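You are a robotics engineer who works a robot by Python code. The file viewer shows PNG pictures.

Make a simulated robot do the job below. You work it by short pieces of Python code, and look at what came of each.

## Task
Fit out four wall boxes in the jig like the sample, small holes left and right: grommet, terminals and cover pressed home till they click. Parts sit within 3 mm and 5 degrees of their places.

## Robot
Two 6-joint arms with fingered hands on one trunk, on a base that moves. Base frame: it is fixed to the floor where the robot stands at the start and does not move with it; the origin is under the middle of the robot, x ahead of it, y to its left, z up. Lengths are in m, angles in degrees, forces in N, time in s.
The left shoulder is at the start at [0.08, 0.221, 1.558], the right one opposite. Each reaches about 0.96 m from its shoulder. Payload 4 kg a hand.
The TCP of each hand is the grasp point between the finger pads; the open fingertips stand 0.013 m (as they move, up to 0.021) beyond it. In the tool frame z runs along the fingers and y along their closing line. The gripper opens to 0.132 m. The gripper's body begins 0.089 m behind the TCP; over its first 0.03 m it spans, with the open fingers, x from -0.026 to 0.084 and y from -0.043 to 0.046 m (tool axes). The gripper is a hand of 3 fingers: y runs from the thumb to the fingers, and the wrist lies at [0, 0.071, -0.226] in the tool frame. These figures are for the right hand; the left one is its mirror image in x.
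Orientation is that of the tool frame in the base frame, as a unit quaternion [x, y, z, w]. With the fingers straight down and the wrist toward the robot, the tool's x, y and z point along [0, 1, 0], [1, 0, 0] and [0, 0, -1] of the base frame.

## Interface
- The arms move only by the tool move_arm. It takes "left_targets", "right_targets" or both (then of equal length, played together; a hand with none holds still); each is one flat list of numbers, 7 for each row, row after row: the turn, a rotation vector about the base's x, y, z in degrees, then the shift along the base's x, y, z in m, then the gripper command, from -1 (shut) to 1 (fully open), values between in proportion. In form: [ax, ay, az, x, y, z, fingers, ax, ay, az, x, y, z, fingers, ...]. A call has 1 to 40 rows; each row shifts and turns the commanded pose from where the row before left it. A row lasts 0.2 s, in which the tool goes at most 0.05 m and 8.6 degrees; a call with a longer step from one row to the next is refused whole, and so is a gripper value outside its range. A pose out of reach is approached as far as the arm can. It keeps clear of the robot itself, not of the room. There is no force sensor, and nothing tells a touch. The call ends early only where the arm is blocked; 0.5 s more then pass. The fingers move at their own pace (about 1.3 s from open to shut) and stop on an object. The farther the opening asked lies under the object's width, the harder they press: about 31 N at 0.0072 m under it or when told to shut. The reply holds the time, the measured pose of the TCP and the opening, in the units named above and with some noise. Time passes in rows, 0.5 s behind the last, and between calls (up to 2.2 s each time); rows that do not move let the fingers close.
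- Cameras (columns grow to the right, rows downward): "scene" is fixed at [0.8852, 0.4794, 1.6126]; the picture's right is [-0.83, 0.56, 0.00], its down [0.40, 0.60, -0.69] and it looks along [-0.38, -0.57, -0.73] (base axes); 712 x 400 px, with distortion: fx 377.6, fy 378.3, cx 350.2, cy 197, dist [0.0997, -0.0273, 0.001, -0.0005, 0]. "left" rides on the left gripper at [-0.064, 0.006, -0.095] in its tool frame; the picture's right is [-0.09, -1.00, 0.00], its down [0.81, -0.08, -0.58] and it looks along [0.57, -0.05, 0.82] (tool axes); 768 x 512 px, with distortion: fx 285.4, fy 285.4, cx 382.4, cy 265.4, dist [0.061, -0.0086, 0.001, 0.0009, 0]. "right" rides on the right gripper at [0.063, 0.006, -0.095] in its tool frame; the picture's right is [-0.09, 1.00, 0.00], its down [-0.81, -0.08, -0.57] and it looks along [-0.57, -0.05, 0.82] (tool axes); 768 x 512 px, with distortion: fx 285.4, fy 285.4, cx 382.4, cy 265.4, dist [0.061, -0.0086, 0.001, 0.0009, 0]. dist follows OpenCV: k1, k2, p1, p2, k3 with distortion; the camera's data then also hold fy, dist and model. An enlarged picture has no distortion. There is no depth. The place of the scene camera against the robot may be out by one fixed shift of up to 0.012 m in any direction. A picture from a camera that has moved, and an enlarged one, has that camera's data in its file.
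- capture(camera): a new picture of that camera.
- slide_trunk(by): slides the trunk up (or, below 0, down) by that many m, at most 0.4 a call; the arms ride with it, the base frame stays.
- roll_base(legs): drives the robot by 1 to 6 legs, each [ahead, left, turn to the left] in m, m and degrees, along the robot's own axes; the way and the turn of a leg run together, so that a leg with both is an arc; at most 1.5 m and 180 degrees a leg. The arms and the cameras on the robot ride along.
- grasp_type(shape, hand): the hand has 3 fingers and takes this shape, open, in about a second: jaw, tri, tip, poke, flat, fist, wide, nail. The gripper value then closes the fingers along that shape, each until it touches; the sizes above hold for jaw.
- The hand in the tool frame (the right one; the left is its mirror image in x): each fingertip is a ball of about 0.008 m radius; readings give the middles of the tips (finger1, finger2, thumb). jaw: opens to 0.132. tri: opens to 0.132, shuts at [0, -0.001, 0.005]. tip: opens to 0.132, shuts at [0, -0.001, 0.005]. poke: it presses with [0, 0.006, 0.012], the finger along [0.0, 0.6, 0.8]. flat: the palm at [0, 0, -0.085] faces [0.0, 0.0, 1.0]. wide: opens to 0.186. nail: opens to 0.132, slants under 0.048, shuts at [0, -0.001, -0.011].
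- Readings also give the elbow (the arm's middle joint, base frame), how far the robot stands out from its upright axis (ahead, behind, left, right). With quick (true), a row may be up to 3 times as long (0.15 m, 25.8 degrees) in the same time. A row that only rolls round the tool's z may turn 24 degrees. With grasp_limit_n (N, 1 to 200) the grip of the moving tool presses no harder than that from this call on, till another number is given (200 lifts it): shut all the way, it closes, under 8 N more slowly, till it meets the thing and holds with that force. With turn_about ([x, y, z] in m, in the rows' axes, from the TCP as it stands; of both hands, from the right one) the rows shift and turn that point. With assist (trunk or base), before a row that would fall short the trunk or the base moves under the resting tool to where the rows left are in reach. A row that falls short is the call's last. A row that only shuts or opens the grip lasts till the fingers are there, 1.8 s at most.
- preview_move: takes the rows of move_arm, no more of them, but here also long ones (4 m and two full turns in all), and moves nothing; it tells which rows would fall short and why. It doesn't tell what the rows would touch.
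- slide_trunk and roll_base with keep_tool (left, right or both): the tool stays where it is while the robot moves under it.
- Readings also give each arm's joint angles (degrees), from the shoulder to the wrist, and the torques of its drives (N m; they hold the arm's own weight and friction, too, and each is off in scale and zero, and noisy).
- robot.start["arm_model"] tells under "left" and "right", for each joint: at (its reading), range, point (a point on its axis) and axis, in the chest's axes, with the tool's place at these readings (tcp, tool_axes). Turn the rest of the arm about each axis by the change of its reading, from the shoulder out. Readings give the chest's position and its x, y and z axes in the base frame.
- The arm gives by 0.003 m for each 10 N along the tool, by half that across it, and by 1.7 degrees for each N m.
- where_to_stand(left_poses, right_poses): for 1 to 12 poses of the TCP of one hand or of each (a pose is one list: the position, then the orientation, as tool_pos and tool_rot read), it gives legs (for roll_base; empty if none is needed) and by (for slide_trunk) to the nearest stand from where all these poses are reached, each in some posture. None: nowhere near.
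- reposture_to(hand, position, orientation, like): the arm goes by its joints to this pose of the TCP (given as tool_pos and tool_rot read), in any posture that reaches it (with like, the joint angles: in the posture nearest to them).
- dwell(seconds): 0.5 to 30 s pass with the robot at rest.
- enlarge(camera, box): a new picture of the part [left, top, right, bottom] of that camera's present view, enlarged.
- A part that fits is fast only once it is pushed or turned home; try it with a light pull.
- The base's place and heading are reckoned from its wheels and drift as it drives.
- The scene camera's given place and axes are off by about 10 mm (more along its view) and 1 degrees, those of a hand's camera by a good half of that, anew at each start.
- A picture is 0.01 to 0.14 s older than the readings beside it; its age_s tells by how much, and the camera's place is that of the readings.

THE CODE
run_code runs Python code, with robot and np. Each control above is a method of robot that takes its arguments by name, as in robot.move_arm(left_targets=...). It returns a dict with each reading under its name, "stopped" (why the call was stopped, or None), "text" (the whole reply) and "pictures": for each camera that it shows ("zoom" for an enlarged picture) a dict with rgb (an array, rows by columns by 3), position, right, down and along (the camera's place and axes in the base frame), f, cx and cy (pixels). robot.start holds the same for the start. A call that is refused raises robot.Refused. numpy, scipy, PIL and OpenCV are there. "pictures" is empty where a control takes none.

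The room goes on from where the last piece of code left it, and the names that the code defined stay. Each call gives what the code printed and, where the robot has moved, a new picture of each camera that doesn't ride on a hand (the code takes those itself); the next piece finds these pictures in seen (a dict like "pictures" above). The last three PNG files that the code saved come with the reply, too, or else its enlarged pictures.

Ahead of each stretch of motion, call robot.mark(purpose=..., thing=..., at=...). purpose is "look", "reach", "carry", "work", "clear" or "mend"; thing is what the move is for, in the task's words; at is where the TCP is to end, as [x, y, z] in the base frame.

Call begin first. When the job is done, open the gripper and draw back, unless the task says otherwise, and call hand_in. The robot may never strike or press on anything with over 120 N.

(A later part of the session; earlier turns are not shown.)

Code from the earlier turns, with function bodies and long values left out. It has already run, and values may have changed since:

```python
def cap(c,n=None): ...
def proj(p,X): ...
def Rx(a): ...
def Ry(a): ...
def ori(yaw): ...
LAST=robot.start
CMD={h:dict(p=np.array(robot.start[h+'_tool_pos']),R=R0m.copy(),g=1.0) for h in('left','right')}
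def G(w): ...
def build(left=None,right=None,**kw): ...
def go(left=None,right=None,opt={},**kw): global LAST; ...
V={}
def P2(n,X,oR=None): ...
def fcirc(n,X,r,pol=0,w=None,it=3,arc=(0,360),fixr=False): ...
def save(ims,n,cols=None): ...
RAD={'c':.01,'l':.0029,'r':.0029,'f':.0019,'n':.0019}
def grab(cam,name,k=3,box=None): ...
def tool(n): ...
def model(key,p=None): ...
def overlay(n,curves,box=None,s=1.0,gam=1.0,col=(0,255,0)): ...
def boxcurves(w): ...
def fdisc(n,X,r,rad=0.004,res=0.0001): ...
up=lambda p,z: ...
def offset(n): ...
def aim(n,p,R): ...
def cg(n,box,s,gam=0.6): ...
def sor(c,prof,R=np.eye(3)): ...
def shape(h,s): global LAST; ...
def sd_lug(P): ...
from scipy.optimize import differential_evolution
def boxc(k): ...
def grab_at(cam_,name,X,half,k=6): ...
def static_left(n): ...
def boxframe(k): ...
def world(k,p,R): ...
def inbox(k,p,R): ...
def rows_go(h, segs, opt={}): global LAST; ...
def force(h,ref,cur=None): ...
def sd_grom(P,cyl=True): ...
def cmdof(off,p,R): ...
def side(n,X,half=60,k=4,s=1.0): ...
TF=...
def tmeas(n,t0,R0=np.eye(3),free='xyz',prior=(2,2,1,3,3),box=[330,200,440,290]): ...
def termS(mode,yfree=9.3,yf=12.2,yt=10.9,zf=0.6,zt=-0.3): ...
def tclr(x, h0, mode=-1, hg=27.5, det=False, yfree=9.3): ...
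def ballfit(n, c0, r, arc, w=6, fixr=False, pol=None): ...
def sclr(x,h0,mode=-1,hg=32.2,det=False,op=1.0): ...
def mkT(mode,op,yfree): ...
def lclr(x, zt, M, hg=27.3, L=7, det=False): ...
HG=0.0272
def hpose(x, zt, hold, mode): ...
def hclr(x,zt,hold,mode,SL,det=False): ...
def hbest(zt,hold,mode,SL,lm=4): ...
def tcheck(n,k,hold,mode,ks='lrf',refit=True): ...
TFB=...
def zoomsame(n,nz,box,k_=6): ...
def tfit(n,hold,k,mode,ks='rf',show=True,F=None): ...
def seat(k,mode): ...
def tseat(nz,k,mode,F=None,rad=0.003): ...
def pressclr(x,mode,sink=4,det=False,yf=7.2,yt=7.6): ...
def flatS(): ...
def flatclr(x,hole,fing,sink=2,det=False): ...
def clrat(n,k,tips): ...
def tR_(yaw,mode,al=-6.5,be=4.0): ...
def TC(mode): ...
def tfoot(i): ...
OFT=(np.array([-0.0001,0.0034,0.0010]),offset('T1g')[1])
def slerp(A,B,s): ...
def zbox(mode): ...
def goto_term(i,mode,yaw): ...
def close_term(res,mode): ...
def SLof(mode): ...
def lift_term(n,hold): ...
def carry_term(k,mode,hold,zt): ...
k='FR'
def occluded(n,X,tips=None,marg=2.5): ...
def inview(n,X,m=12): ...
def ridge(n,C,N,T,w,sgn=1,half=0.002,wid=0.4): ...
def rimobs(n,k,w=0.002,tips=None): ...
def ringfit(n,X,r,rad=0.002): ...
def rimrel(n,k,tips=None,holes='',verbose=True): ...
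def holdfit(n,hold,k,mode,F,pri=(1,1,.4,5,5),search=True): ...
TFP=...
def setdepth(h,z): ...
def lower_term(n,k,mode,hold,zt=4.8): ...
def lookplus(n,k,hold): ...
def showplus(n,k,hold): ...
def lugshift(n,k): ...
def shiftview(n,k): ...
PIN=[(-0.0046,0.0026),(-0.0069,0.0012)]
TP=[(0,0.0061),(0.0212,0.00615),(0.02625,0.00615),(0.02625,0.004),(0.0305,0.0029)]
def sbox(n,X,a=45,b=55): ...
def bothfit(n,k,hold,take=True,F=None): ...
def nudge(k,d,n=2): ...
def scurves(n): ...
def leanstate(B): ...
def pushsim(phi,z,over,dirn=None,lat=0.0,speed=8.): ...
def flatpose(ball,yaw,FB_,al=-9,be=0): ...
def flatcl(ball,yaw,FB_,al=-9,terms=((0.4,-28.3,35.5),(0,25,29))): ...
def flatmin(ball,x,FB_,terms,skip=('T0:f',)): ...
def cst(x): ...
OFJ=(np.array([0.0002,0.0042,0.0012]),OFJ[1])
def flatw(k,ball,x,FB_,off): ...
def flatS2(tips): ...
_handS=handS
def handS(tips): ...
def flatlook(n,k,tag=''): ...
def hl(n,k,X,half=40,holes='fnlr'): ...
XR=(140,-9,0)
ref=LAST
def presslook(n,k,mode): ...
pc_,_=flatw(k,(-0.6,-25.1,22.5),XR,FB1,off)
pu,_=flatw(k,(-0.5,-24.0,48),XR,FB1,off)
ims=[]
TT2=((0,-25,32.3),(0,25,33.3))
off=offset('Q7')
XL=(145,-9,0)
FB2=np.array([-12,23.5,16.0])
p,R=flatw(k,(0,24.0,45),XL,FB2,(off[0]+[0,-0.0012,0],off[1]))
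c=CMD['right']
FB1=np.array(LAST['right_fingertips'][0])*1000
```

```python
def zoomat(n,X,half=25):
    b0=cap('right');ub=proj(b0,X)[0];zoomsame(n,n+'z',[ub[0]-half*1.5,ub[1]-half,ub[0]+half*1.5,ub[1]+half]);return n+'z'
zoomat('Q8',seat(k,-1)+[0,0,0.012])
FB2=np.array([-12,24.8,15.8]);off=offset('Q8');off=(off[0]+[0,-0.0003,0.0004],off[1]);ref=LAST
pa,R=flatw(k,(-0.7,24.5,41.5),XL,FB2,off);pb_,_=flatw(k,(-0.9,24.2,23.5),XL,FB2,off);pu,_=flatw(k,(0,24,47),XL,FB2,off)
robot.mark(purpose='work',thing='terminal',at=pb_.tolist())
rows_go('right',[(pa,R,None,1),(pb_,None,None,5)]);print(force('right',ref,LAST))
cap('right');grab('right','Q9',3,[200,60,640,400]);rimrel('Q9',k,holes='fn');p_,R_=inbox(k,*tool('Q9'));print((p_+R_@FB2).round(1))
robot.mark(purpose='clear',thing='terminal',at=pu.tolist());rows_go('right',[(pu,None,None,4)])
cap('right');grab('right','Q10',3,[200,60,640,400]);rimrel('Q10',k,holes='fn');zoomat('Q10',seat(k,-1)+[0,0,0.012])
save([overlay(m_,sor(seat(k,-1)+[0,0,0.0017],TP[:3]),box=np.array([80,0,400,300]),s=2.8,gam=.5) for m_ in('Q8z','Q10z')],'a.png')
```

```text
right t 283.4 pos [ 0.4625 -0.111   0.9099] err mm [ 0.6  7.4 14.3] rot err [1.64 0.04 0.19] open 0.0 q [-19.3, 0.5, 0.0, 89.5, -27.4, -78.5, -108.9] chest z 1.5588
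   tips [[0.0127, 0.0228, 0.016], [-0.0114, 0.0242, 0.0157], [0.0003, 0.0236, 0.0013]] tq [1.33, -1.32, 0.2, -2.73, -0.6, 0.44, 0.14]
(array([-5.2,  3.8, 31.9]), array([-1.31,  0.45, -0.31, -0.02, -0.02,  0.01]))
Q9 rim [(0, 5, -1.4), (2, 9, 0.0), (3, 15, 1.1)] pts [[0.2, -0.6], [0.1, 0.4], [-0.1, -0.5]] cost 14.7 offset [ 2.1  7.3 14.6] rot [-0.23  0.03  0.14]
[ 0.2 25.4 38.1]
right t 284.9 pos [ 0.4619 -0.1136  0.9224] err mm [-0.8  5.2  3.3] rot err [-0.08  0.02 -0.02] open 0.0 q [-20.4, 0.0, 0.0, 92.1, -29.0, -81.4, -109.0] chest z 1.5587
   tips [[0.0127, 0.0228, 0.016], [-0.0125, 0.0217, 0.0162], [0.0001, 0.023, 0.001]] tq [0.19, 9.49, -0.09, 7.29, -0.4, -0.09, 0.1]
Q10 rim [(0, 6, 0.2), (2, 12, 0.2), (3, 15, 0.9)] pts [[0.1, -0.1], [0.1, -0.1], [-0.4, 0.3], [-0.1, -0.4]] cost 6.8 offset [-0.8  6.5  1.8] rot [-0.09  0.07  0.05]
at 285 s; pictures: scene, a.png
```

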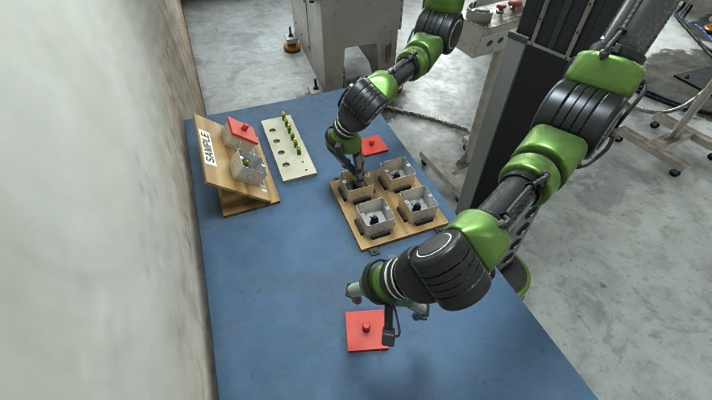

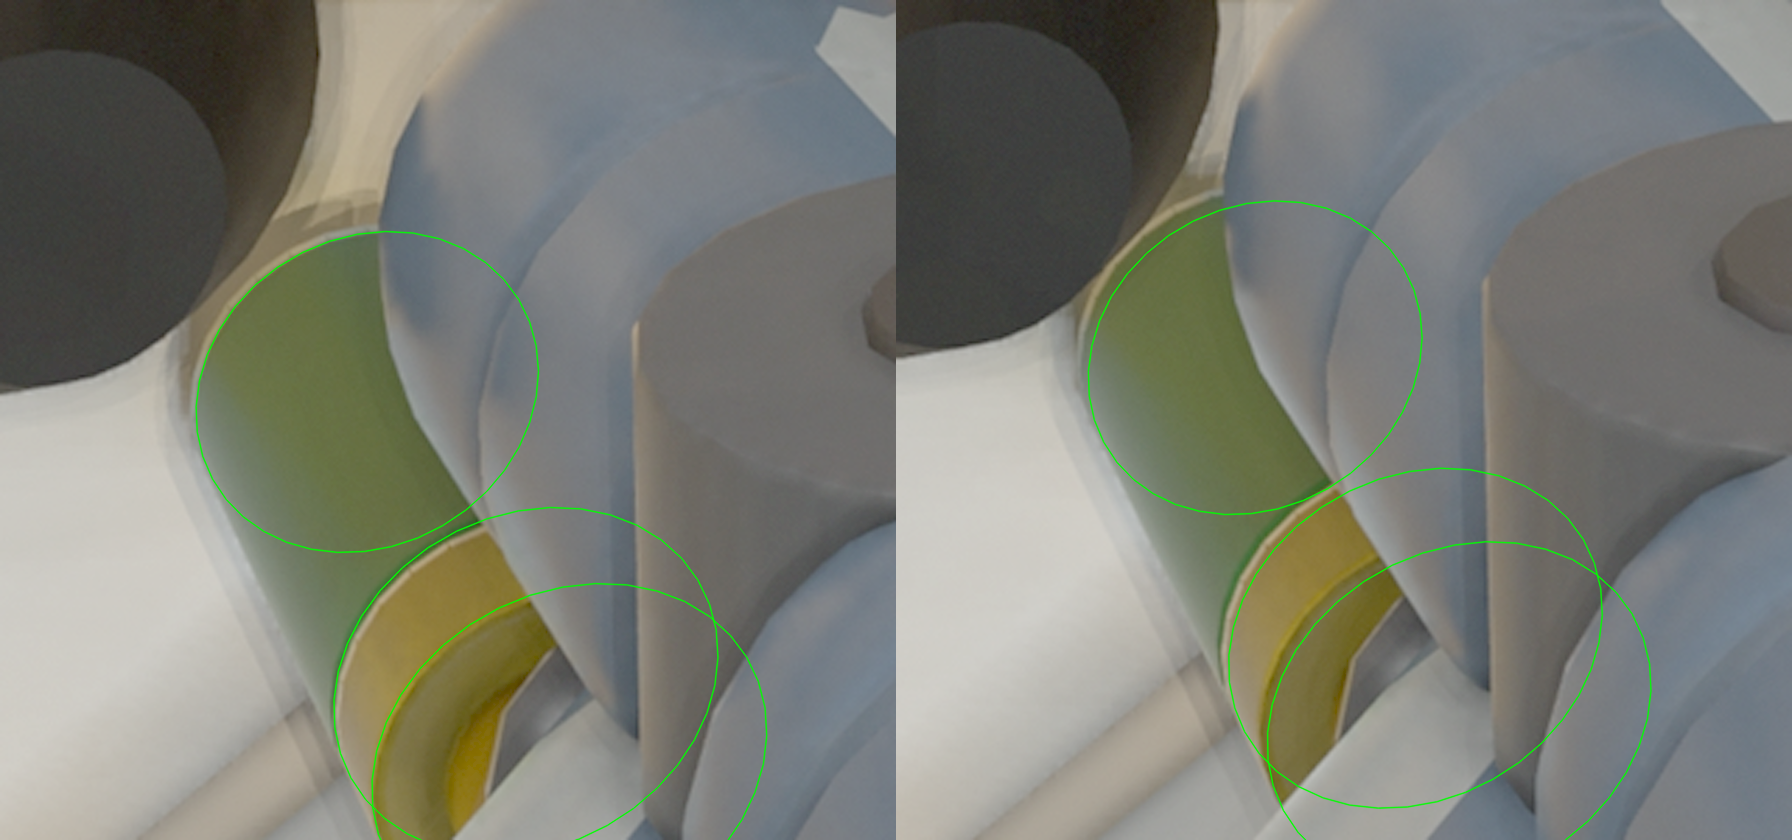

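```python
def handS2(tips):
    S,lb=_handS(tips);S=S.copy()
    for c_,dy,dz in(('t',-1.0,1.1),('f',0.5,0.6),('g',0.5,0.6)):
        i0=np.where(lb==c_+'0')[0];i1=np.where(lb==c_+'1')[0]
        for idx,w_ in((i0,np.linspace(0,1,len(i0))),(i1,np.linspace(1,0.5,len(i1)))): S[idx,1]+=dy*w_;S[idx,2]+=dz*w_
    # denser along the first links
    out=[S];l2=[lb]
    for nm in('t0','f0','g0','t1','f1','g1'):
        q=S[lb==nm];out.append((q[1:]+q[:-1])/2);l2.append(np.array([nm]*(len(q)-1)))
    return np.vstack(out),np.concatenate(l2)
def sd_w2(P):
    dh=34.5-np.abs(P[:,:2]).max(1);dz=P[:,2]-49.3
    d=[np.where(dz>0,np.hypot(np.maximum(34.5-np.abs(P[:,i]),0),dz),34.5-np.abs(P[:,i])) for i in(0,1)];return np.minimum(*d)
def clr2(S,lb,p,R,det=False):
    P=p+S[:,:3]@R.T;D={'w':sd_w2(P)-S[:,3],'g':sd_grom(P-[0,0,0.5],False)-S[:,3],'l':sd_lug(P)-S[:,3]+1}
    if det: return {q+':'+l:round(float(d[lb==l].min()),1) for q,d in D.items() for l in('f0','f1','g0','g1','t0','t1','fn','gn') if d[lb==l].min()<det}
    return min(d.min() for d in D.values())
for n,tp_ in(('T1k',[[12,11,4.2],[-12,11.5,4.5],[0,-11.8,3.3]]),('T1l',[[12,11,4.2],[-12,11.9,4.5],[0,-11.6,3.3]]),('T1n',[[12,13.2,4.2],[-12,11.7,4.6],[0,-12.5,3.3]]),('T1o',[[12,15.3,4.2],[-12,16.6,4.6],[0,-16.4,3.3]]),('P1e',[[12,11.2,4.4],[-12,10.6,4.4],[0,-11.2,3.5]]),('P1g',[[12,12.7,4.3],[-12,11.8,4.5],[0,-12.2,3.2]]),('P1h',[[12,12.9,4.8],[-12,11.8,4.5],[0,-12.4,3.6]])):
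    print(n,clr2(*handS2(tp_),*inbox(k,*tool(n)),det=1.5))
SLg=handS2([[12,10.8,4.3],[-12,11.8,4.6],[0,-11.6,3.5]]);F_=np.array([-12,11.8,4.6]);T_=np.array([0,-11.6,3.5])
def lpose(x,zt,hg=28.0):
    R=ori(x[0])@Rx(x[1])@Ry(x[2]);c=T_+(F_-T_)*0.515;hF,hT=(R@(F_-c))[2],(R@(T_-c))[2];hc=hg-max(hF,hT);Rt=Rx(x[3])@Ry(x[4]);return np.array([0,25,zt])+Rt@(np.array([0,0,hc+6.9])-R@c),Rt@R
for lm in(0.01,3,6,10):
    for zt in(8,6):
        r=differential_evolution(lambda x:-clr2(*SLg,*lpose(x,zt)),[(180,225),(-20,10),(-15,25),(-lm,lm),(-min(lm,3),min(lm,3))],seed=1,popsize=12,maxiter=45,polish=False,tol=1e-3)
        print(lm,zt,round(-r.fun,1),r.x.round(0),clr2(*SLg,*lpose(r.x,zt),det=-r.fun+0.3))
```

```text
T1k {'w:g0': 1.1, 'w:g1': 0.9, 'w:t0': 0.2, 'w:t1': -0.9, 'g:fn': 0.4}
T1l {'w:g0': 0.5, 'w:g1': -0.0, 'w:t0': 1.0, 'w:t1': -0.3, 'g:fn': 0.3}
T1n {'w:g0': 0.4, 'w:g1': -0.0, 'w:t0': 1.0, 'w:t1': -0.1}
T1o {'w:g0': -0.5, 'w:g1': 0.0, 'w:t0': -0.1, 'w:t1': -0.5}
P1e {'w:f0': 0.2, 'w:f1': 0.5, 'w:t1': 0.7, 'g:gn': 0.9}
P1g {'w:f0': 1.1, 'w:f1': 0.3, 'w:t1': 0.8}
P1h {'w:f0': 0.8, 'w:f1': 0.0, 'w:t1': 0.9}
0.01 8 0.4 [202.  -0.  -5.   0.  -0.] {'w:g0': 0.4, 'w:t0': 0.4, 'g:fn': 0.4}
0.01 6 -0.0 [200.  -2.  -2.   0.   0.] {'w:g0': -0.0, 'w:t0': -0.0, 'w:t1': 0.2, 'g:fn': -0.0}
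3 8 1.9 [201.  -3.   1.   3.   0.] {'w:g0': 1.9, 'w:g1': 2.0, 'w:t0': 1.9, 'g:fn': 1.9}
3 6 1.0 [199.  -4.   3.   3.   0.] {'w:g1': 1.0, 'w:t1': 1.0, 'g:fn': 1.0}
6 8 2.3 [203.  -5.   5.   6.   0.] {'w:g1': 2.3, 'w:t0': 2.4, 'w:t1': 2.3, 'g:fn': 2.4}
6 6 1.0 [202.  -6.   6.   6.   0.] {'w:g1': 1.0, 'w:t1': 1.0, 'g:fn': 1.1}
10 8 2.0 [189.  -7.   8.   7.  -1.] {'w:g0': 2.0, 'w:g1': 2.0, 'w:t1': 2.0}
10 6 1.1 [205.  -9.  12.  10.   0.] {'w:g1': 1.1, 'w:t1': 1.1, 'g:fn': 1.2}
at 285 s; pictures: none, as the robot has not moved
```

```python
def tR_(yaw,mode,al=-4.0,be=2.5): return ori(yaw)@Rx(al)@Ry(-be*mode)
def TC(mode): return np.array([6.2*mode,0.3,4.7])/1000
def SLof(mode): return handS2([[12,11.8 if mode>0 else 10.8,4.4],[-12,10.8 if mode>0 else 11.8,4.6],[0,-11.6,3.5]])
def hclr(x,zt,hold,mode,SL,det=False): return clr2(*SL,*hpose(x,zt,hold,mode),det=2.0 if det else False)
def hbest(zt,hold,mode,SL,lm=3.5):
    r=differential_evolution(lambda x:-hclr(x,zt,hold,mode,SL)+0.02*abs(x[1])+0.04*abs(x[2]),[(180,180-mode*30)[::-mode],(-lm,lm),(-2,2)],seed=0,popsize=10,maxiter=40,polish=False,tol=1e-3);return r.x,hclr(r.x,zt,hold,mode,SL)
c=CMD['right'];pu=np.array([c['p'][0]+0.003,c['p'][1]-0.012,0.957]);robot.mark(purpose='clear',thing='terminal',at=pu.tolist())
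go(None,[(c['p']+[0,-0.002,0.018],None,None,0.015),(pu,slerp(c['R'],tR_(138,-1),0.6),None,0.02)]);shape('right','tip')
def goto_term(i,mode,yaw):
    Rg=tR_(yaw,mode);p,R=cmdof(OFT,tfoot(i)+[0,0,HG]-Rg@TC(mode),Rg);c=CMD['right']
    robot.mark(purpose='reach',thing='terminal',at=p.tolist())
    W=[(up(c['p'],0.935),None,None,0.02)] if c['p'][2]<0.93 else []
    W+=[(up(c['p']+0.15*(p-c['p']),0.957),slerp(c['R'],R,0.15),G(0.017)),(up(p+0.1*(c['p']-p),0.945),R,None),(p+[0,0,0.02],None,None,0.025),(p+[0,0,0.0005],None,None,0.012)]
    a,end,n_=build(None,W);r=robot.preview_move(**a)
    if not r['text'].startswith('every row'): print(r['text']);return None
    go(None,W,opt={'grasp_limit_n':200});n='P%d'%i
    t,Rt,tp,tR=tmeas(n,tfoot(i),box=[330,170,440,290]);e=tR.T@(t+[0,0,HG]-tp)*1000;print('head in tool',e.round(1),'want',TC(mode)*1000,'offset',(offset(n)[0]*1000).round(1),'foot',((t-tfoot(i))*1000).round(1),LAST['right_fingertips'])
    save(overlay(n,sor(t,TP,Rt),box=np.array([0,0,999,999]),s=1.3,gam=.7),'a.png');return n,t,e
res=goto_term(2,-1,142)
```

```text
right t 286.5 pos [ 0.4648 -0.1247  0.9578] err mm [-0.9  6.1  0.8] rot err [-0.09  0.21  0.32] open 0.0 q [-20.4, -0.7, 0.0, 98.4, -31.2, -84.0, -116.1] chest z 1.5587
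right t 287.4 pos [ 0.4653 -0.1248  0.9583] err mm [-0.4  6.   1.3] rot err [-0.09  0.21  0.17] open 0.1322 q [-20.4, -0.6, 0.0, 98.4, -31.1, -84.1, -116.1] chest z 1.5587
tip [[0.0126, 0.0719, 0.0059], [-0.0121, 0.0702, 0.0072], [0.0004, -0.0714, 0.0057]]
right t 290.3 pos [ 0.4956 -0.3406  0.895 ] err mm [-0.2  5.3  1.3] rot err [ 0.   -0.04  0.02] open 0.0179 q [11.9, 0.9, 0.0, 85.9, -20.5, -55.9, -147.7] chest z 1.5572
fit [ 0.4997 -0.3383  0.8619] tilt [0. 0.] [('P2', [(0, 0.1, 0.4), (1, -0.1, 0.1), (2, 0.0, 0.2), (3, -0.0, 0.3)])]
head in tool [-4.9 -0.9  4.7] want [-6.2  0.3  4.7] offset [0.6 4.3 0.4] foot [ 0.8 -0.9 -0.2] [[0.0125, 0.0173, 0.005], [-0.0123, 0.0164, 0.0052], [0.0007, -0.0172, 0.0034]]
at 290 s; pictures: scene, a.png
```

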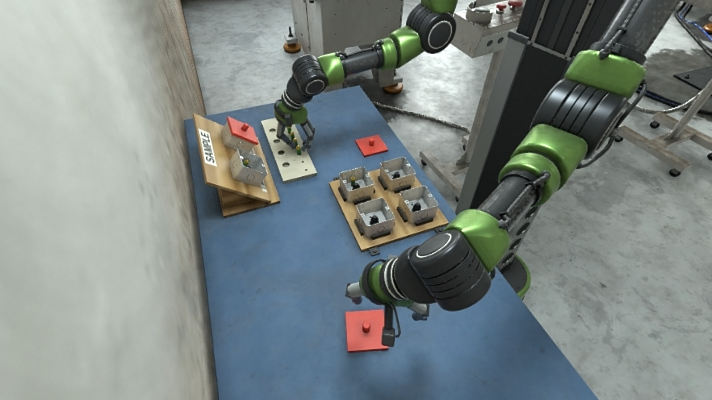

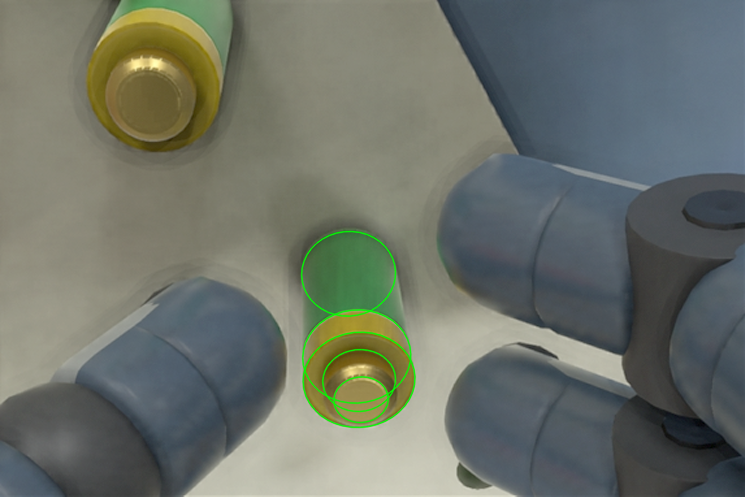

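```python
k='FL';mode=-1;hold=close_term(res,mode);OFT=(np.array([0,0.0048,0.001]),OFT[1])
robot.mark(purpose='carry',thing='terminal',at=(seat(k,mode)+[0,0,0.042]).tolist())
okk,hold2=lift_term('P2c',hold);print(okk)
```

```text
right t 292.0 pos [ 0.4939 -0.3426  0.8959] err mm [-2.   5.1  2.2] rot err [-0.06 -0.19 -0.08] open 0.0083 q [12.2, 0.9, 0.0, 86.0, -20.3, -55.8, -148.1] chest z 1.5572
   tips [[0.0116, 0.0121, 0.0042], [-0.0121, 0.0116, 0.0052], [0.0001, -0.0121, 0.0041]] tq [0.59, 9.59, -0.32, 7.93, -0.3, 0.21, 0.04]
fit [ 0.5    -0.339   0.8621] tilt [-1.2  1.9] [('P2b', [(0, -0.0, 0.7), (1, -0.1, 0.6), (2, -0.4, 0.6), (3, -0.4, 0.7)])]
head in tool [-7.3  0.3  5.8]
right t 293.2 pos [ 0.4942 -0.3419  0.9097] err mm [-1.7  5.8  2. ] rot err [-0.01 -0.04 -0.13] open 0.0088 q [12.0, 0.5, 0.0, 88.5, -19.9, -58.0, -148.8] chest z 1.5572
   tips [[0.0116, 0.0121, 0.0042], [-0.0121, 0.0116, 0.0052], [0.0001, -0.0121, 0.0041]] tq [0.09, 9.99, 0.18, 7.97, -0.26, 0.19, -0.01]
fit [ 0.4997 -0.3381  0.8757] tilt [-0.4  2.8] [('P2c', [(0, -0.2, 0.1), (1, 0.2, 0.6), (2, -0.7, 0.5), (3, -0.4, 0.7)])]
head moved [ 0.  -0.  -0.3]
True
at 293 s; pictures: scene, a.png, b.png
```

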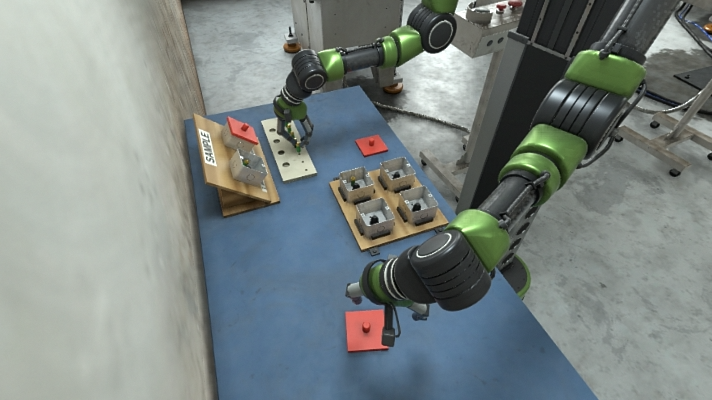

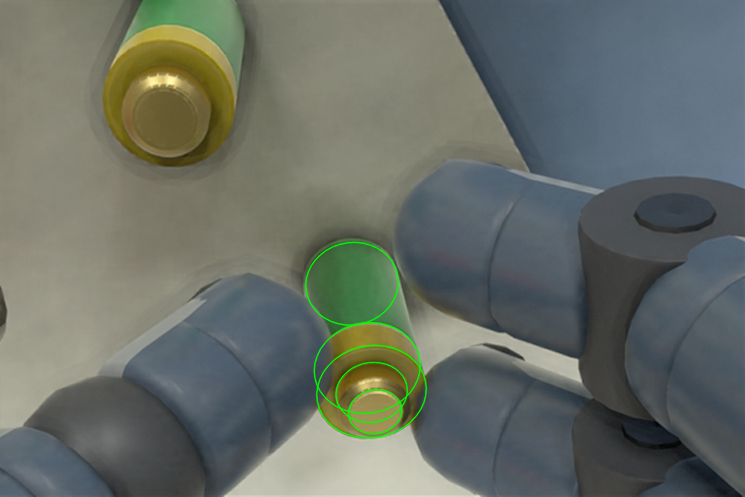

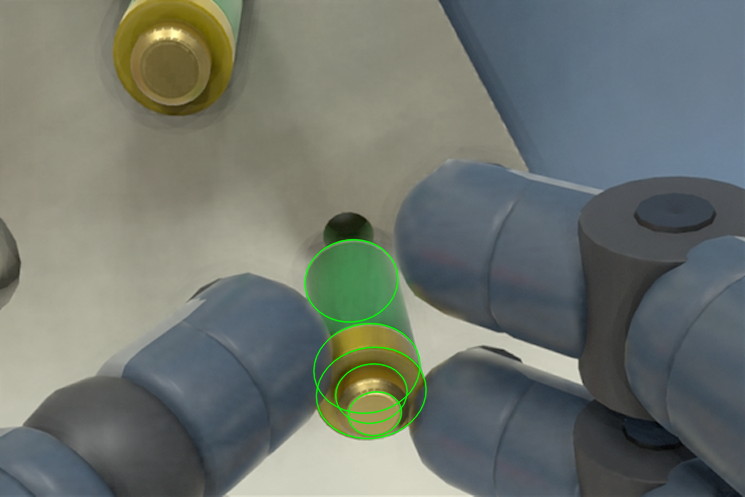

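```python
OFJ=(np.array([0.0002,0.0050,0.0010]),OFJ[1]);hold=hold2
def carry_term(k,mode,hold,zt):
    xb,v=hbest(6.5,hold,mode,SLof(mode));print(xb.round(1),round(v,1))
    p,R=cmdof(OFJ,*world(k,*hpose(xb,zt,hold,mode)));c=CMD['right'];D=np.linalg.norm(p-c['p'])
    W=[(up(c['p']+0.01/D*(p-c['p']),0.935),None,None,0.025),(up(c['p']+0.06/D*(p-c['p']),0.968),slerp(c['R'],R,0.06/D),None),(up(p+0.012/D*(c['p']-p),0.968),R,None),(p+[0,0,0.015],None,None,0.02),(p,None,None,0.012)]
    robot.mark(purpose='carry',thing='terminal',at=p.tolist());a,end,n_=build(None,W);r=robot.preview_move(**a)
    if not r['text'].startswith('every row'): print(r['text']);return None
    go(None,W);return xb
def lookminus(n,k,hold,holes='lrf'):
    cap('right');grab('right',n,3,[200,90,600,400]);rimrel(n,k,holes=holes);h,tipb,im=holdfit(n,hold,k,-1,TFB,pri=(1,1,.15,5,5))
    save([im,overlay(n,boxcurves(boxframe(k)),box=np.array([100,0,1000,760]),s=0.8,gam=.5)],'a.png');return h,tipb
xb=carry_term(k,mode,hold,20);hold,tipb=lookminus('P2d',k,hold)
```

```text
[200.1   1.8  -1.2] 1.7
right t 296.8 pos [0.485  0.0304 0.9206] err mm [-0.5  7.   1.1] rot err [-0.02  0.   -0.03] open 0.0088 q [-34.6, 6.5, 0.0, 83.6, -18.4, -58.5, -145.7] chest z 1.5564
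P2d rim [(0, 12, 0.0), (1, 2, 0.2), (2, 6, -0.1), (3, 12, 0.7)] pts [[-0.0, 0.1], [0.3, 0.4], [-0.3, -0.6], [-0.0, -0.3]] cost 8.3 offset [0.2 4.9 0.5] rot [-0.13  0.04 -0.13]
fit [0.4851 0.0364 0.8875] tilt [-1.1 -1.6] [('P2dz', [(0, -0.1, 0.2), (1, 0.3, 0.8), (2, 0.2, 1.6), (3, -0.2, 1.2)])]
pin tip [-0.07 25.13 19.46] lean [-0.7 -1.8] head [-7.4  0.   5.5] foot [-7.6 -2.6 32.6] was [-7.5 -2.5 32.5]
at 297 s; pictures: scene, a.png
```

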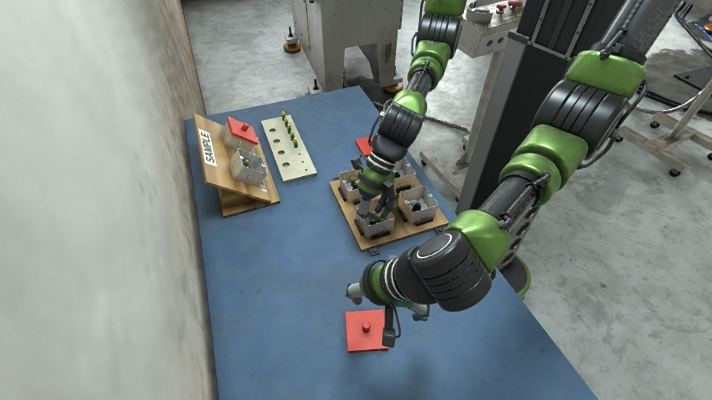

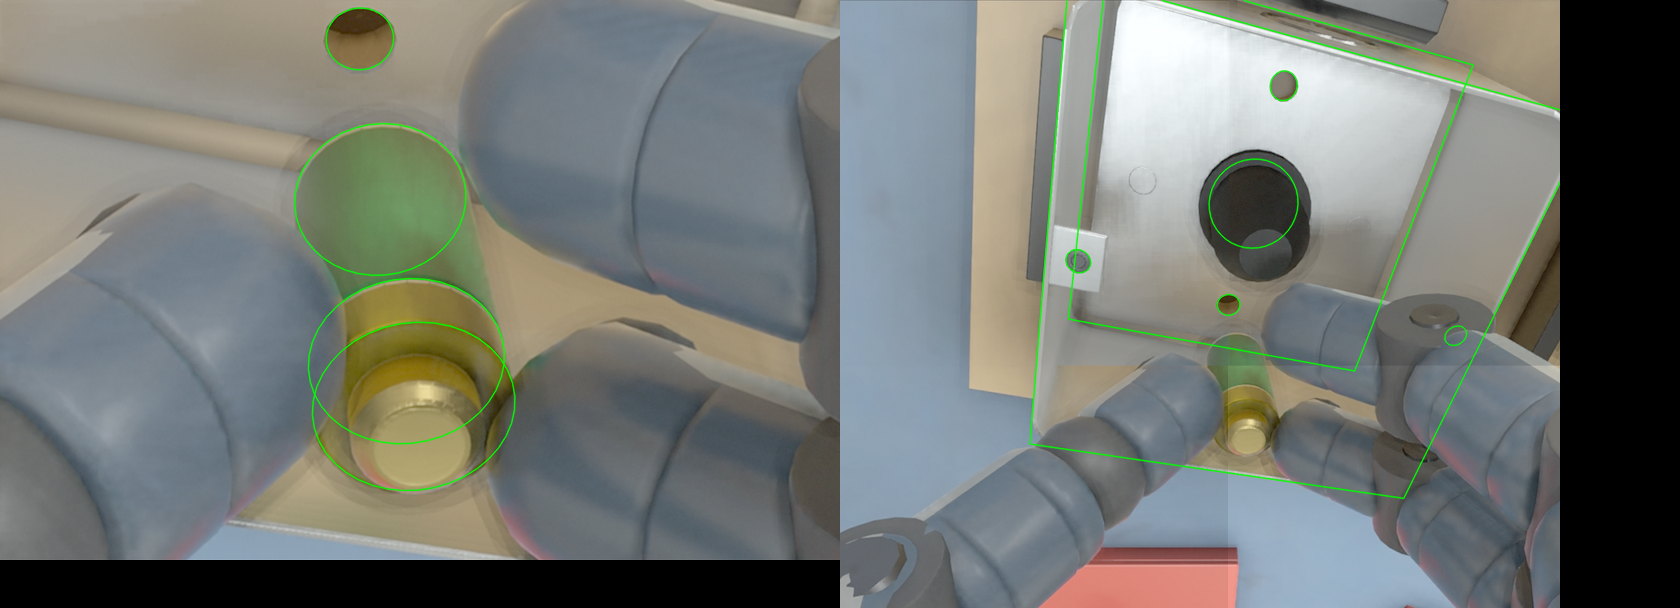

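```python
def leftview(n,k,X):
    cap('left');grab_at('left',n,0.5*(X+boxc(k)+[0,0,0.05]),44 if k[1]=='L' else 30,6);static_left(n);d=lugshift(n,k);print('lugs',d.round(1).tolist());return d
tp,tR=tool('P2d');t_,R_=tp+tR@hold[0],tR@hold[1];d=leftview('P2dL',k,t_+[0,0,0.025]);V['P2dL']['cx']+=d.mean(0)[0];V['P2dL']['cy']+=d.mean(0)[1]
save(np.ascontiguousarray(overlay('P2dL',sor(t_,TP[1:],R_)+boxcurves(boxframe(k))[3:6],box=np.array([0,0,9999,9999]),s=2,gam=.6)[::-1,::-1]),'a.png')
```

```text
lugs [[-3.1, -3.0], [9.8, -0.2]]
at 297 s; pictures: a.png
```

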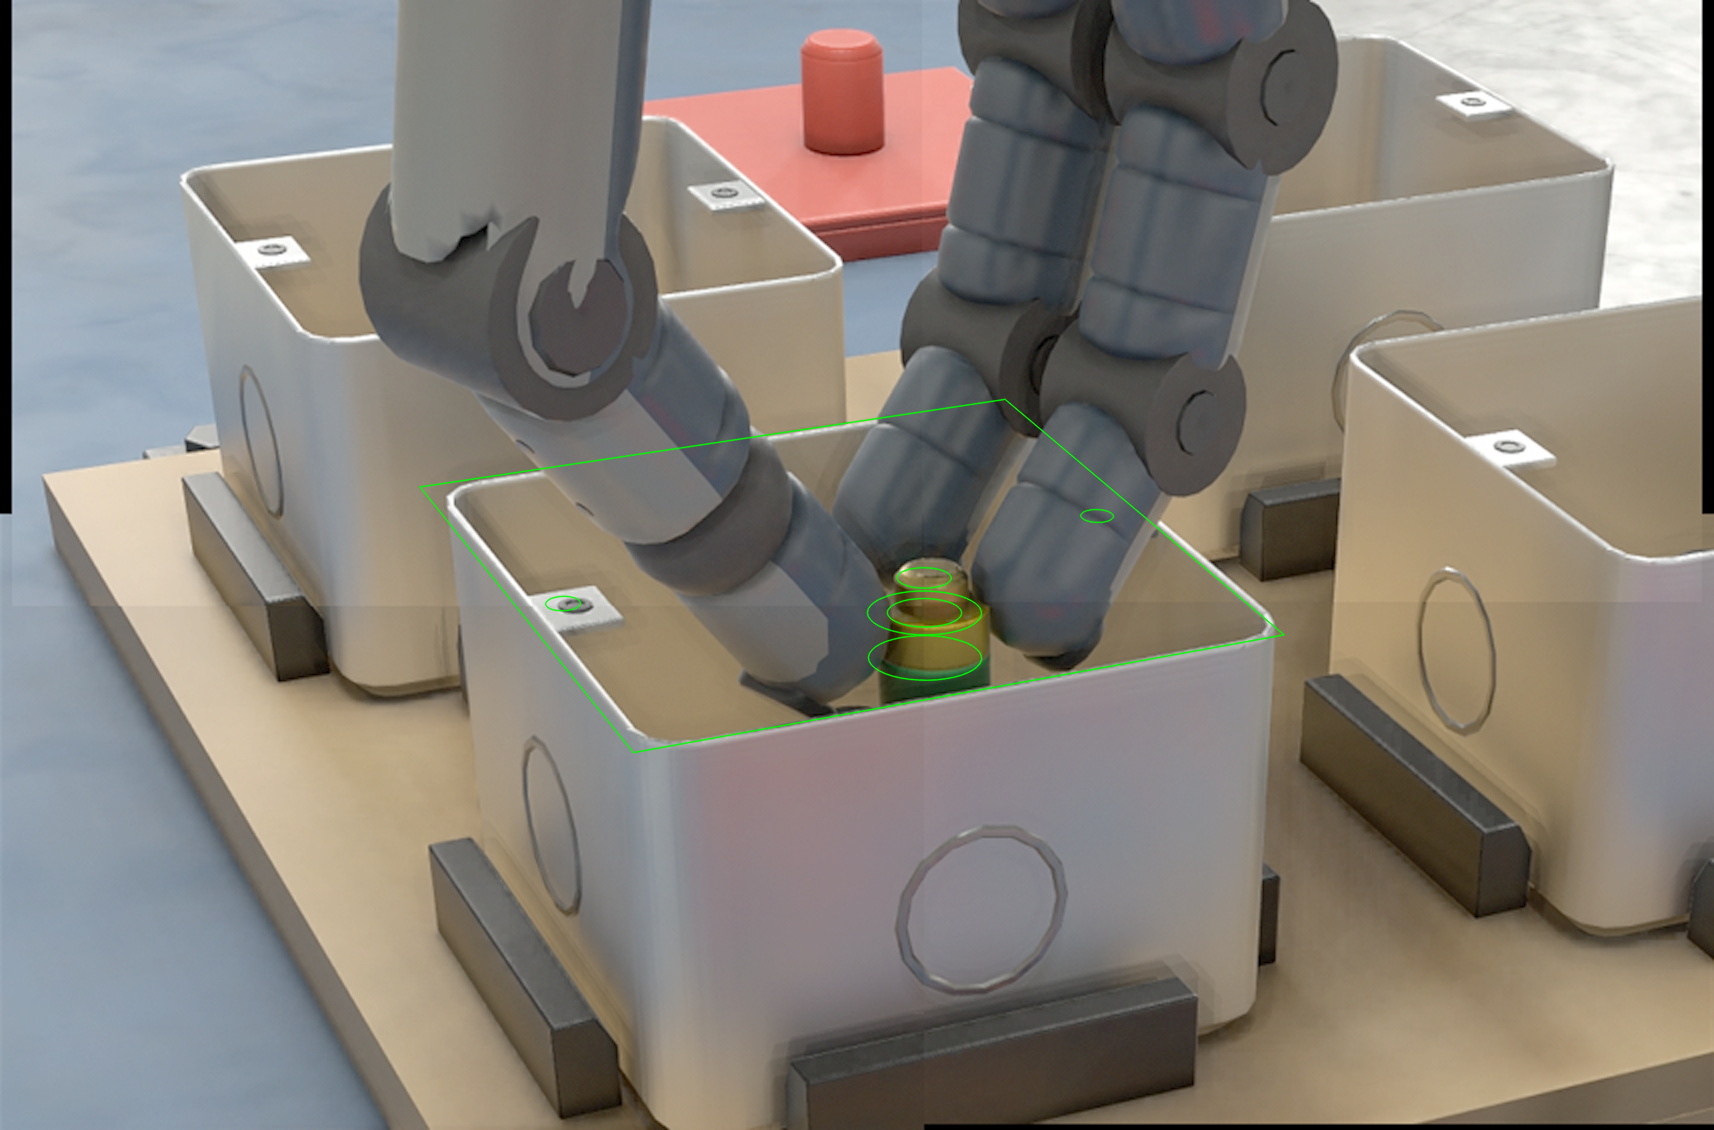

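```python
def rescale(F,s): return [f[:2]+(f[2]*s,)+f[3:] for f in F]
TFB=rescale(TFB,0.992);TFP=rescale(TFP,0.992);TF=rescale(TF,0.992)
def TC(mode): return np.array([6.2*mode,0.3,4.4])/1000
hold=setdepth(hold,4.65);hold,tipb,im=holdfit('P2d',hold,k,-1,TFB,pri=(1,1,.15,5,5))
def lower_term(n,k,mode,hold,zt=6.3,bias=(0,0,0)):
    xb,v=hbest(zt,hold,mode,SLof(mode));print(xb.round(1),round(v,1),hclr(xb,zt,hold,mode,SLof(mode),True))
    p_,R_=hpose(xb,zt,hold,mode);p,R=aim(n,*world(k,p_+np.array(bias),R_));robot.mark(purpose='carry',thing='terminal',at=p.tolist());c=CMD['right']
    rows_go('right',[(p+[0,0,0.003],R,None,int(np.ceil((c['p'][2]-p[2]-0.003)/0.009))),(p,None,None,1)]);return xb
xb=lower_term('P2d',k,mode,hold,bias=(-0.3,0,-0.3));hold,tipb=lookminus('P2e',k,hold,'rf')
print(clr2(*SLof(mode),*inbox(k,*tool('P2e')),det=2))
```

```text
fit [0.4851 0.036  0.8883] tilt [-1.1 -1.8] [('P2dz', [(0, -0.1, 0.2), (1, 0.3, 0.6), (2, 0.6, 1.6), (3, -0.2, 1.3)])]
pin tip [ 0.05 24.7  20.26] lean [-0.6 -2. ] head [-6.9  0.1  4.7] foot [-7.2 -2.5 31.8] was [-7.1 -2.5 31.7]
[198.7   1.2  -0.7] 1.0 {'w:g0': 1.1, 'w:g1': 1.0, 'w:t0': 1.4, 'w:t1': 1.0, 'g:fn': 1.0}
right t 297.9 pos [0.4837 0.03   0.9063] err mm [-1.5  5.8  0.9] rot err [0.17 0.01 0.11] open 0.0088 q [-34.8, 7.3, 0.0, 80.3, -19.7, -57.0, -143.6] chest z 1.5564
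   tips [[0.0116, 0.0121, 0.0042], [-0.0121, 0.0116, 0.0052], [0.0001, -0.0121, 0.0041]] tq [0.38, 12.24, -0.03, 7.16, -0.27, 0.33, 0.05]
P2e rim [(0, 10, 0.5), (1, 9, -1.6), (2, 5, -0.1), (3, 12, 0.4)] pts [[-0.2, 0.5], [-0.1, -0.5], [-0.1, -0.4]] cost 8.7 offset [0.9 4.3 0.6] rot [-0.09 -0.07 -0.23]
fit [0.4856 0.036  0.8742] tilt [-1.4 -1.4] [('P2ez', [(0, 0.0, 0.2), (1, 1.1, 1.2), (2, 0.0, 1.7), (3, -0.6, 1.2)])]
pin tip [ 0.54 24.78  6.2 ] lean [-1.  -1.7] head [-6.8  0.3  4.7] foot [-7.2 -2.5 31.8] was [-7.2 -2.5 31.8]
{'w:g0': 1.5, 'w:g1': 1.4, 'w:t0': 1.4, 'w:t1': 0.5, 'g:fn': 0.8}
at 298 s; pictures: scene, a.png
```

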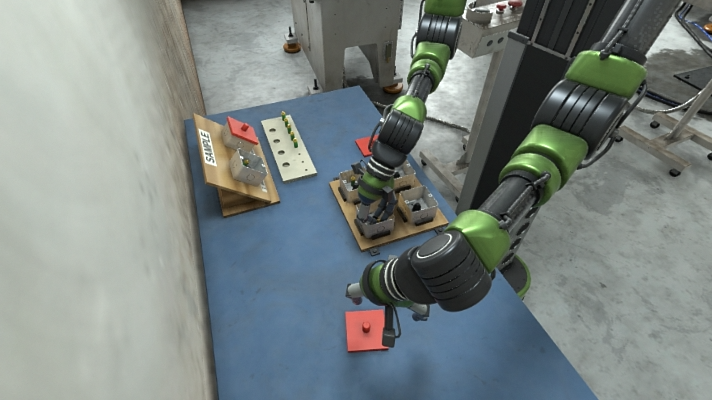

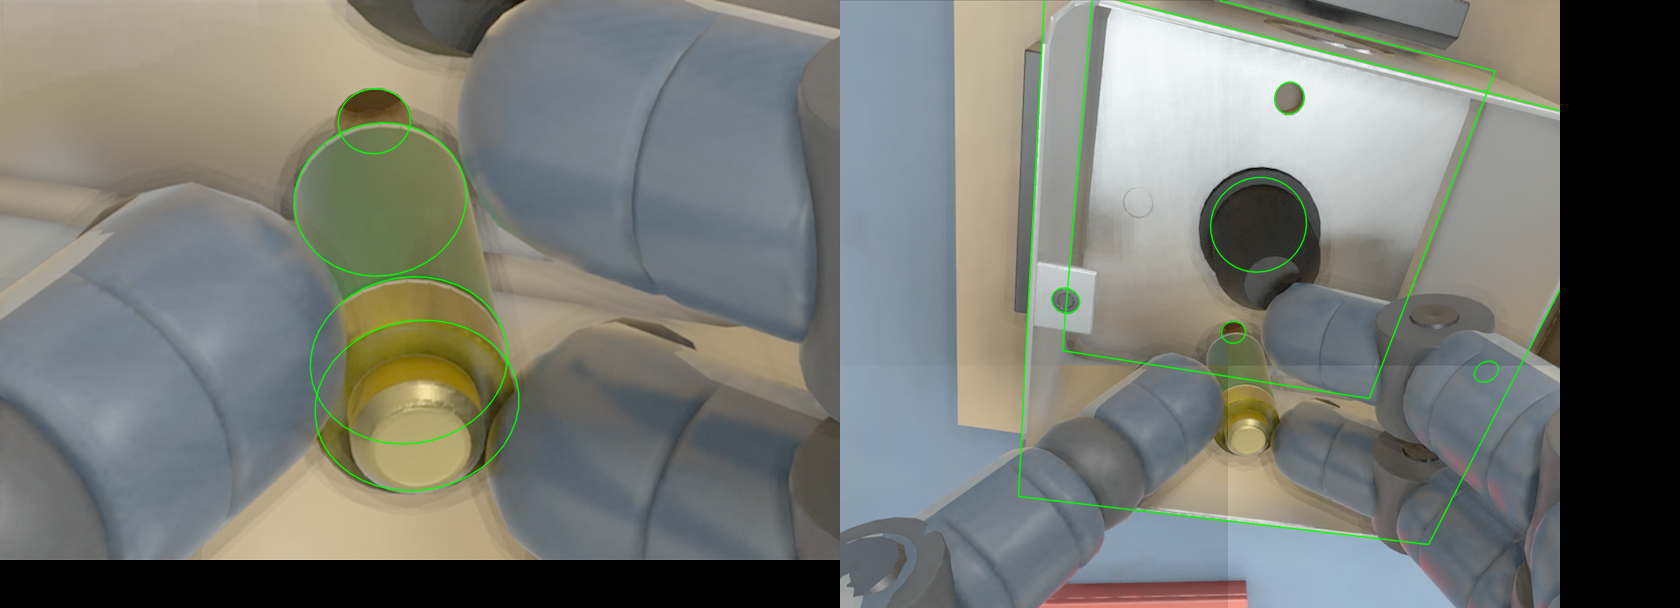

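```python
def release(n,k,mode):
    robot.mark(purpose='clear',thing='terminal',at=CMD['right']['p'].tolist())
    rows_go('right',[(None,None,G(0.014),1),(None,None,None,1)])
    cap('right');grab('right',n,3,[200,90,600,400]);rimrel(n,k,holes='f');zoomsame(n,n+'z',[345,205,425,285] if mode<0 else zbox(1));s0=seat(k,mode)+[0,0,0.0017]
    ims=[overlay(n+'z',sor(s0,TP[:3]),box=np.array([0,0,9999,9999]),s=1.1,gam=.5)]
    if mode>0:
        cap('scene');grab_at('scene',n+'S',seat(k,1)+[0,0,0.03],16,6);ims.append(overlay(n+'S',sor(s0,TP[:3]),box=sbox(n+'S',s0+[0,0,.015],45,45),s=7,gam=.55))
    save(ims,'a.png')
release('P2f',k,mode)
```

```text
right t 298.8 pos [0.4834 0.03   0.9065] err mm [-1.8  5.8  1.1] rot err [0.17 0.02 0.2 ] open 0.012 q [-34.8, 7.3, 0.0, 80.4, -19.7, -57.0, -143.6] chest z 1.5564
   tips [[0.0127, 0.0142, 0.0058], [-0.012, 0.0128, 0.0053], [0.0006, -0.0147, 0.0034]] tq [0.45, 11.6, 0.05, 7.35, -0.31, 0.28, 0.01]
P2f rim [(0, 10, 0.2), (1, 9, -0.9), (2, 5, -0.1), (3, 12, 0.1)] pts [[-0.2, 0.0], [-0.1, -0.2]] cost 8.5 offset [0.4 4.4 1.1] rot [ 0.03  0.   -0.27]
at 299 s; pictures: scene, a.png
```

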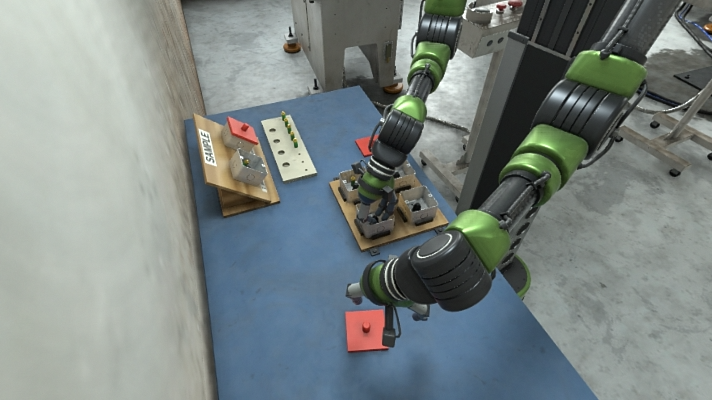

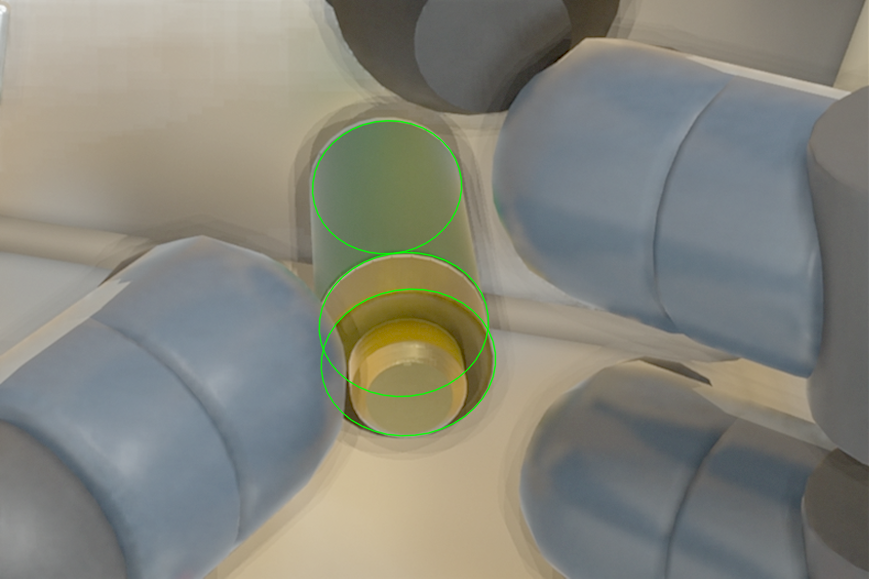

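```python
def fetch(i,k,mode,yaw):
    res=goto_term(i,mode,yaw)
    if res is None or np.abs(res[2]-TC(mode)*1000).max()>3: print('CHECK');return None
    hold=close_term(res,mode);hd=(hold[0]+hold[1][:,2]*HG)*1000
    if not(3.0<hd[2]<5.6 and abs(hd[0]-6.2*mode)<1.6): print('CHECK GRIP');return None
    robot.mark(purpose='carry',thing='terminal',at=(seat(k,mode)+[0,0,0.042]).tolist())
    okk,hold=lift_term('P%dc'%i,hold)
    if not okk: print('CHECK LIFT');return None
    if carry_term(k,mode,hold,30 if mode>0 else 20) is None: return None
    return hold
def lookabove(n,k,hold):
    cap('right');grab('right',n,3,[200,90,600,400]);rimrel(n,k,holes='fn');h,tipb,im=holdfit(n,hold,k,1,TFP,pri=(1,1,.15,5,5))
    cap('scene');grab_at('scene',n+'S',seat(k,1)+[0,0,0.03],16,6);print('lugs',lugshift(n+'S',k).round(1).tolist());tp,tR=tool(n);t_,R_=tp+tR@h[0],tR@h[1]
    save([im,overlay(n+'S',sor(t_,TP[:2]+TP[4:]+PIN[1:],R_)+boxcurves(boxframe(k))[2:5],box=sbox(n+'S',t_-[0,0,0.005],90,60),s=5,gam=.55)],'a.png');return h,tipb
mode=1;hold=fetch(3,k,mode,135)
if hold is not None: hold,tipb=lookabove('P3d',k,hold)
```

```text
right t 303.0 pos [ 0.494  -0.3713  0.8967] err mm [-0.3  4.   3.3] rot err [-0.06  0.15  0.01] open 0.0175 q [17.8, 0.9, 0.0, 86.1, -17.1, -54.5, -145.8] chest z 1.5577
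fit [ 0.4909 -0.3764  0.8625] tilt [0. 0.] [('P3', [(0, 0.2, 0.2), (1, -0.2, 0.1), (2, -0.1, 0.3), (3, -0.1, 0.3)])]
head in tool [ 6.7 -0.6  5.9] want [6.2 0.3 4.4] offset [1.  3.5 2.5] foot [ 1.3 -2.2  0.4] [[0.0122, 0.0159, 0.0047], [-0.0121, 0.0155, 0.0054], [-0.0002, -0.0181, 0.0039]]
right t 304.5 pos [ 0.4943 -0.371   0.8943] err mm [-0.3  5.1  2.4] rot err [-0.06  0.15  0.01] open 0.0081 q [17.9, 1.0, 0.0, 85.7, -17.1, -54.1, -145.8] chest z 1.5577
   tips [[0.0121, 0.0126, 0.0054], [-0.0127, 0.0097, 0.0044], [-0.0001, -0.0109, 0.004]] tq [0.52, 9.87, -0.24, 8.03, -0.14, 0.31, 0.04]
fit [ 0.49   -0.375   0.8631] tilt [-1.5 -0. ] [('P3b', [(0, -0.0, 0.2), (1, -0.3, 0.3), (2, -0.2, 0.5), (3, 0.1, 0.7)])]
head in tool [5.9 1.4 3.6]
right t 305.6 pos [ 0.4936 -0.3712  0.9082] err mm [-1.   4.9  2.3] rot err [-0.06  0.15  0.01] open 0.0081 q [18.0, 0.6, 0.0, 88.3, -16.6, -56.2, -146.8] chest z 1.5577
   tips [[0.0121, 0.0126, 0.0054], [-0.0113, 0.0095, 0.0037], [-0.0001, -0.0109, 0.004]] tq [0.95, 8.83, 0.05, 7.89, -0.14, 0.24, -0.01]
fit [ 0.4899 -0.3758  0.8764] tilt [-1.   0.9] [('P3c', [(0, -0.2, 0.1), (1, 0.1, 0.1), (2, -0.5, 0.2), (3, -0.3, 0.5)])]
head moved [ 0.2  0.1 -0.4]
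[162.7   1.6  -1. ] -0.0
right t 309.0 pos [ 0.4768 -0.0058  0.9283] err mm [-0.3  5.9  0.8] rot err [ 0.01 -0.41  0.04] open 0.008 q [-34.8, 5.6, 0.0, 85.9, -33.4, -76.3, -109.3] chest z 1.558
P3d rim [(0, 5, 0.0), (1, 7, 0.1), (2, 3, -0.0), (3, 15, -0.0)] pts [] cost 0.9 offset [0.2 4.3 0.4] rot [ 0.01  0.12 -0.14]
fit [ 0.4731 -0.0119  0.8974] tilt [-0.7  0.7] [('P3dz', [(0, -0.1, 0.4), (1, -0.1, 0.6), (2, -0.5, 0.7), (3, -0.0, 0.7)])]
pin tip [  0.1  -24.98  29.36] lean [-0.8  0.5] head [6.1 1.4 3.2] foot [ 6.9 -0.9 30.3] was [ 7.3 -1.1 30.3]
lugs [[1.0, 1.2], [1.1, 1.5]]
at 309 s; pictures: scene, b.png, a.png
```

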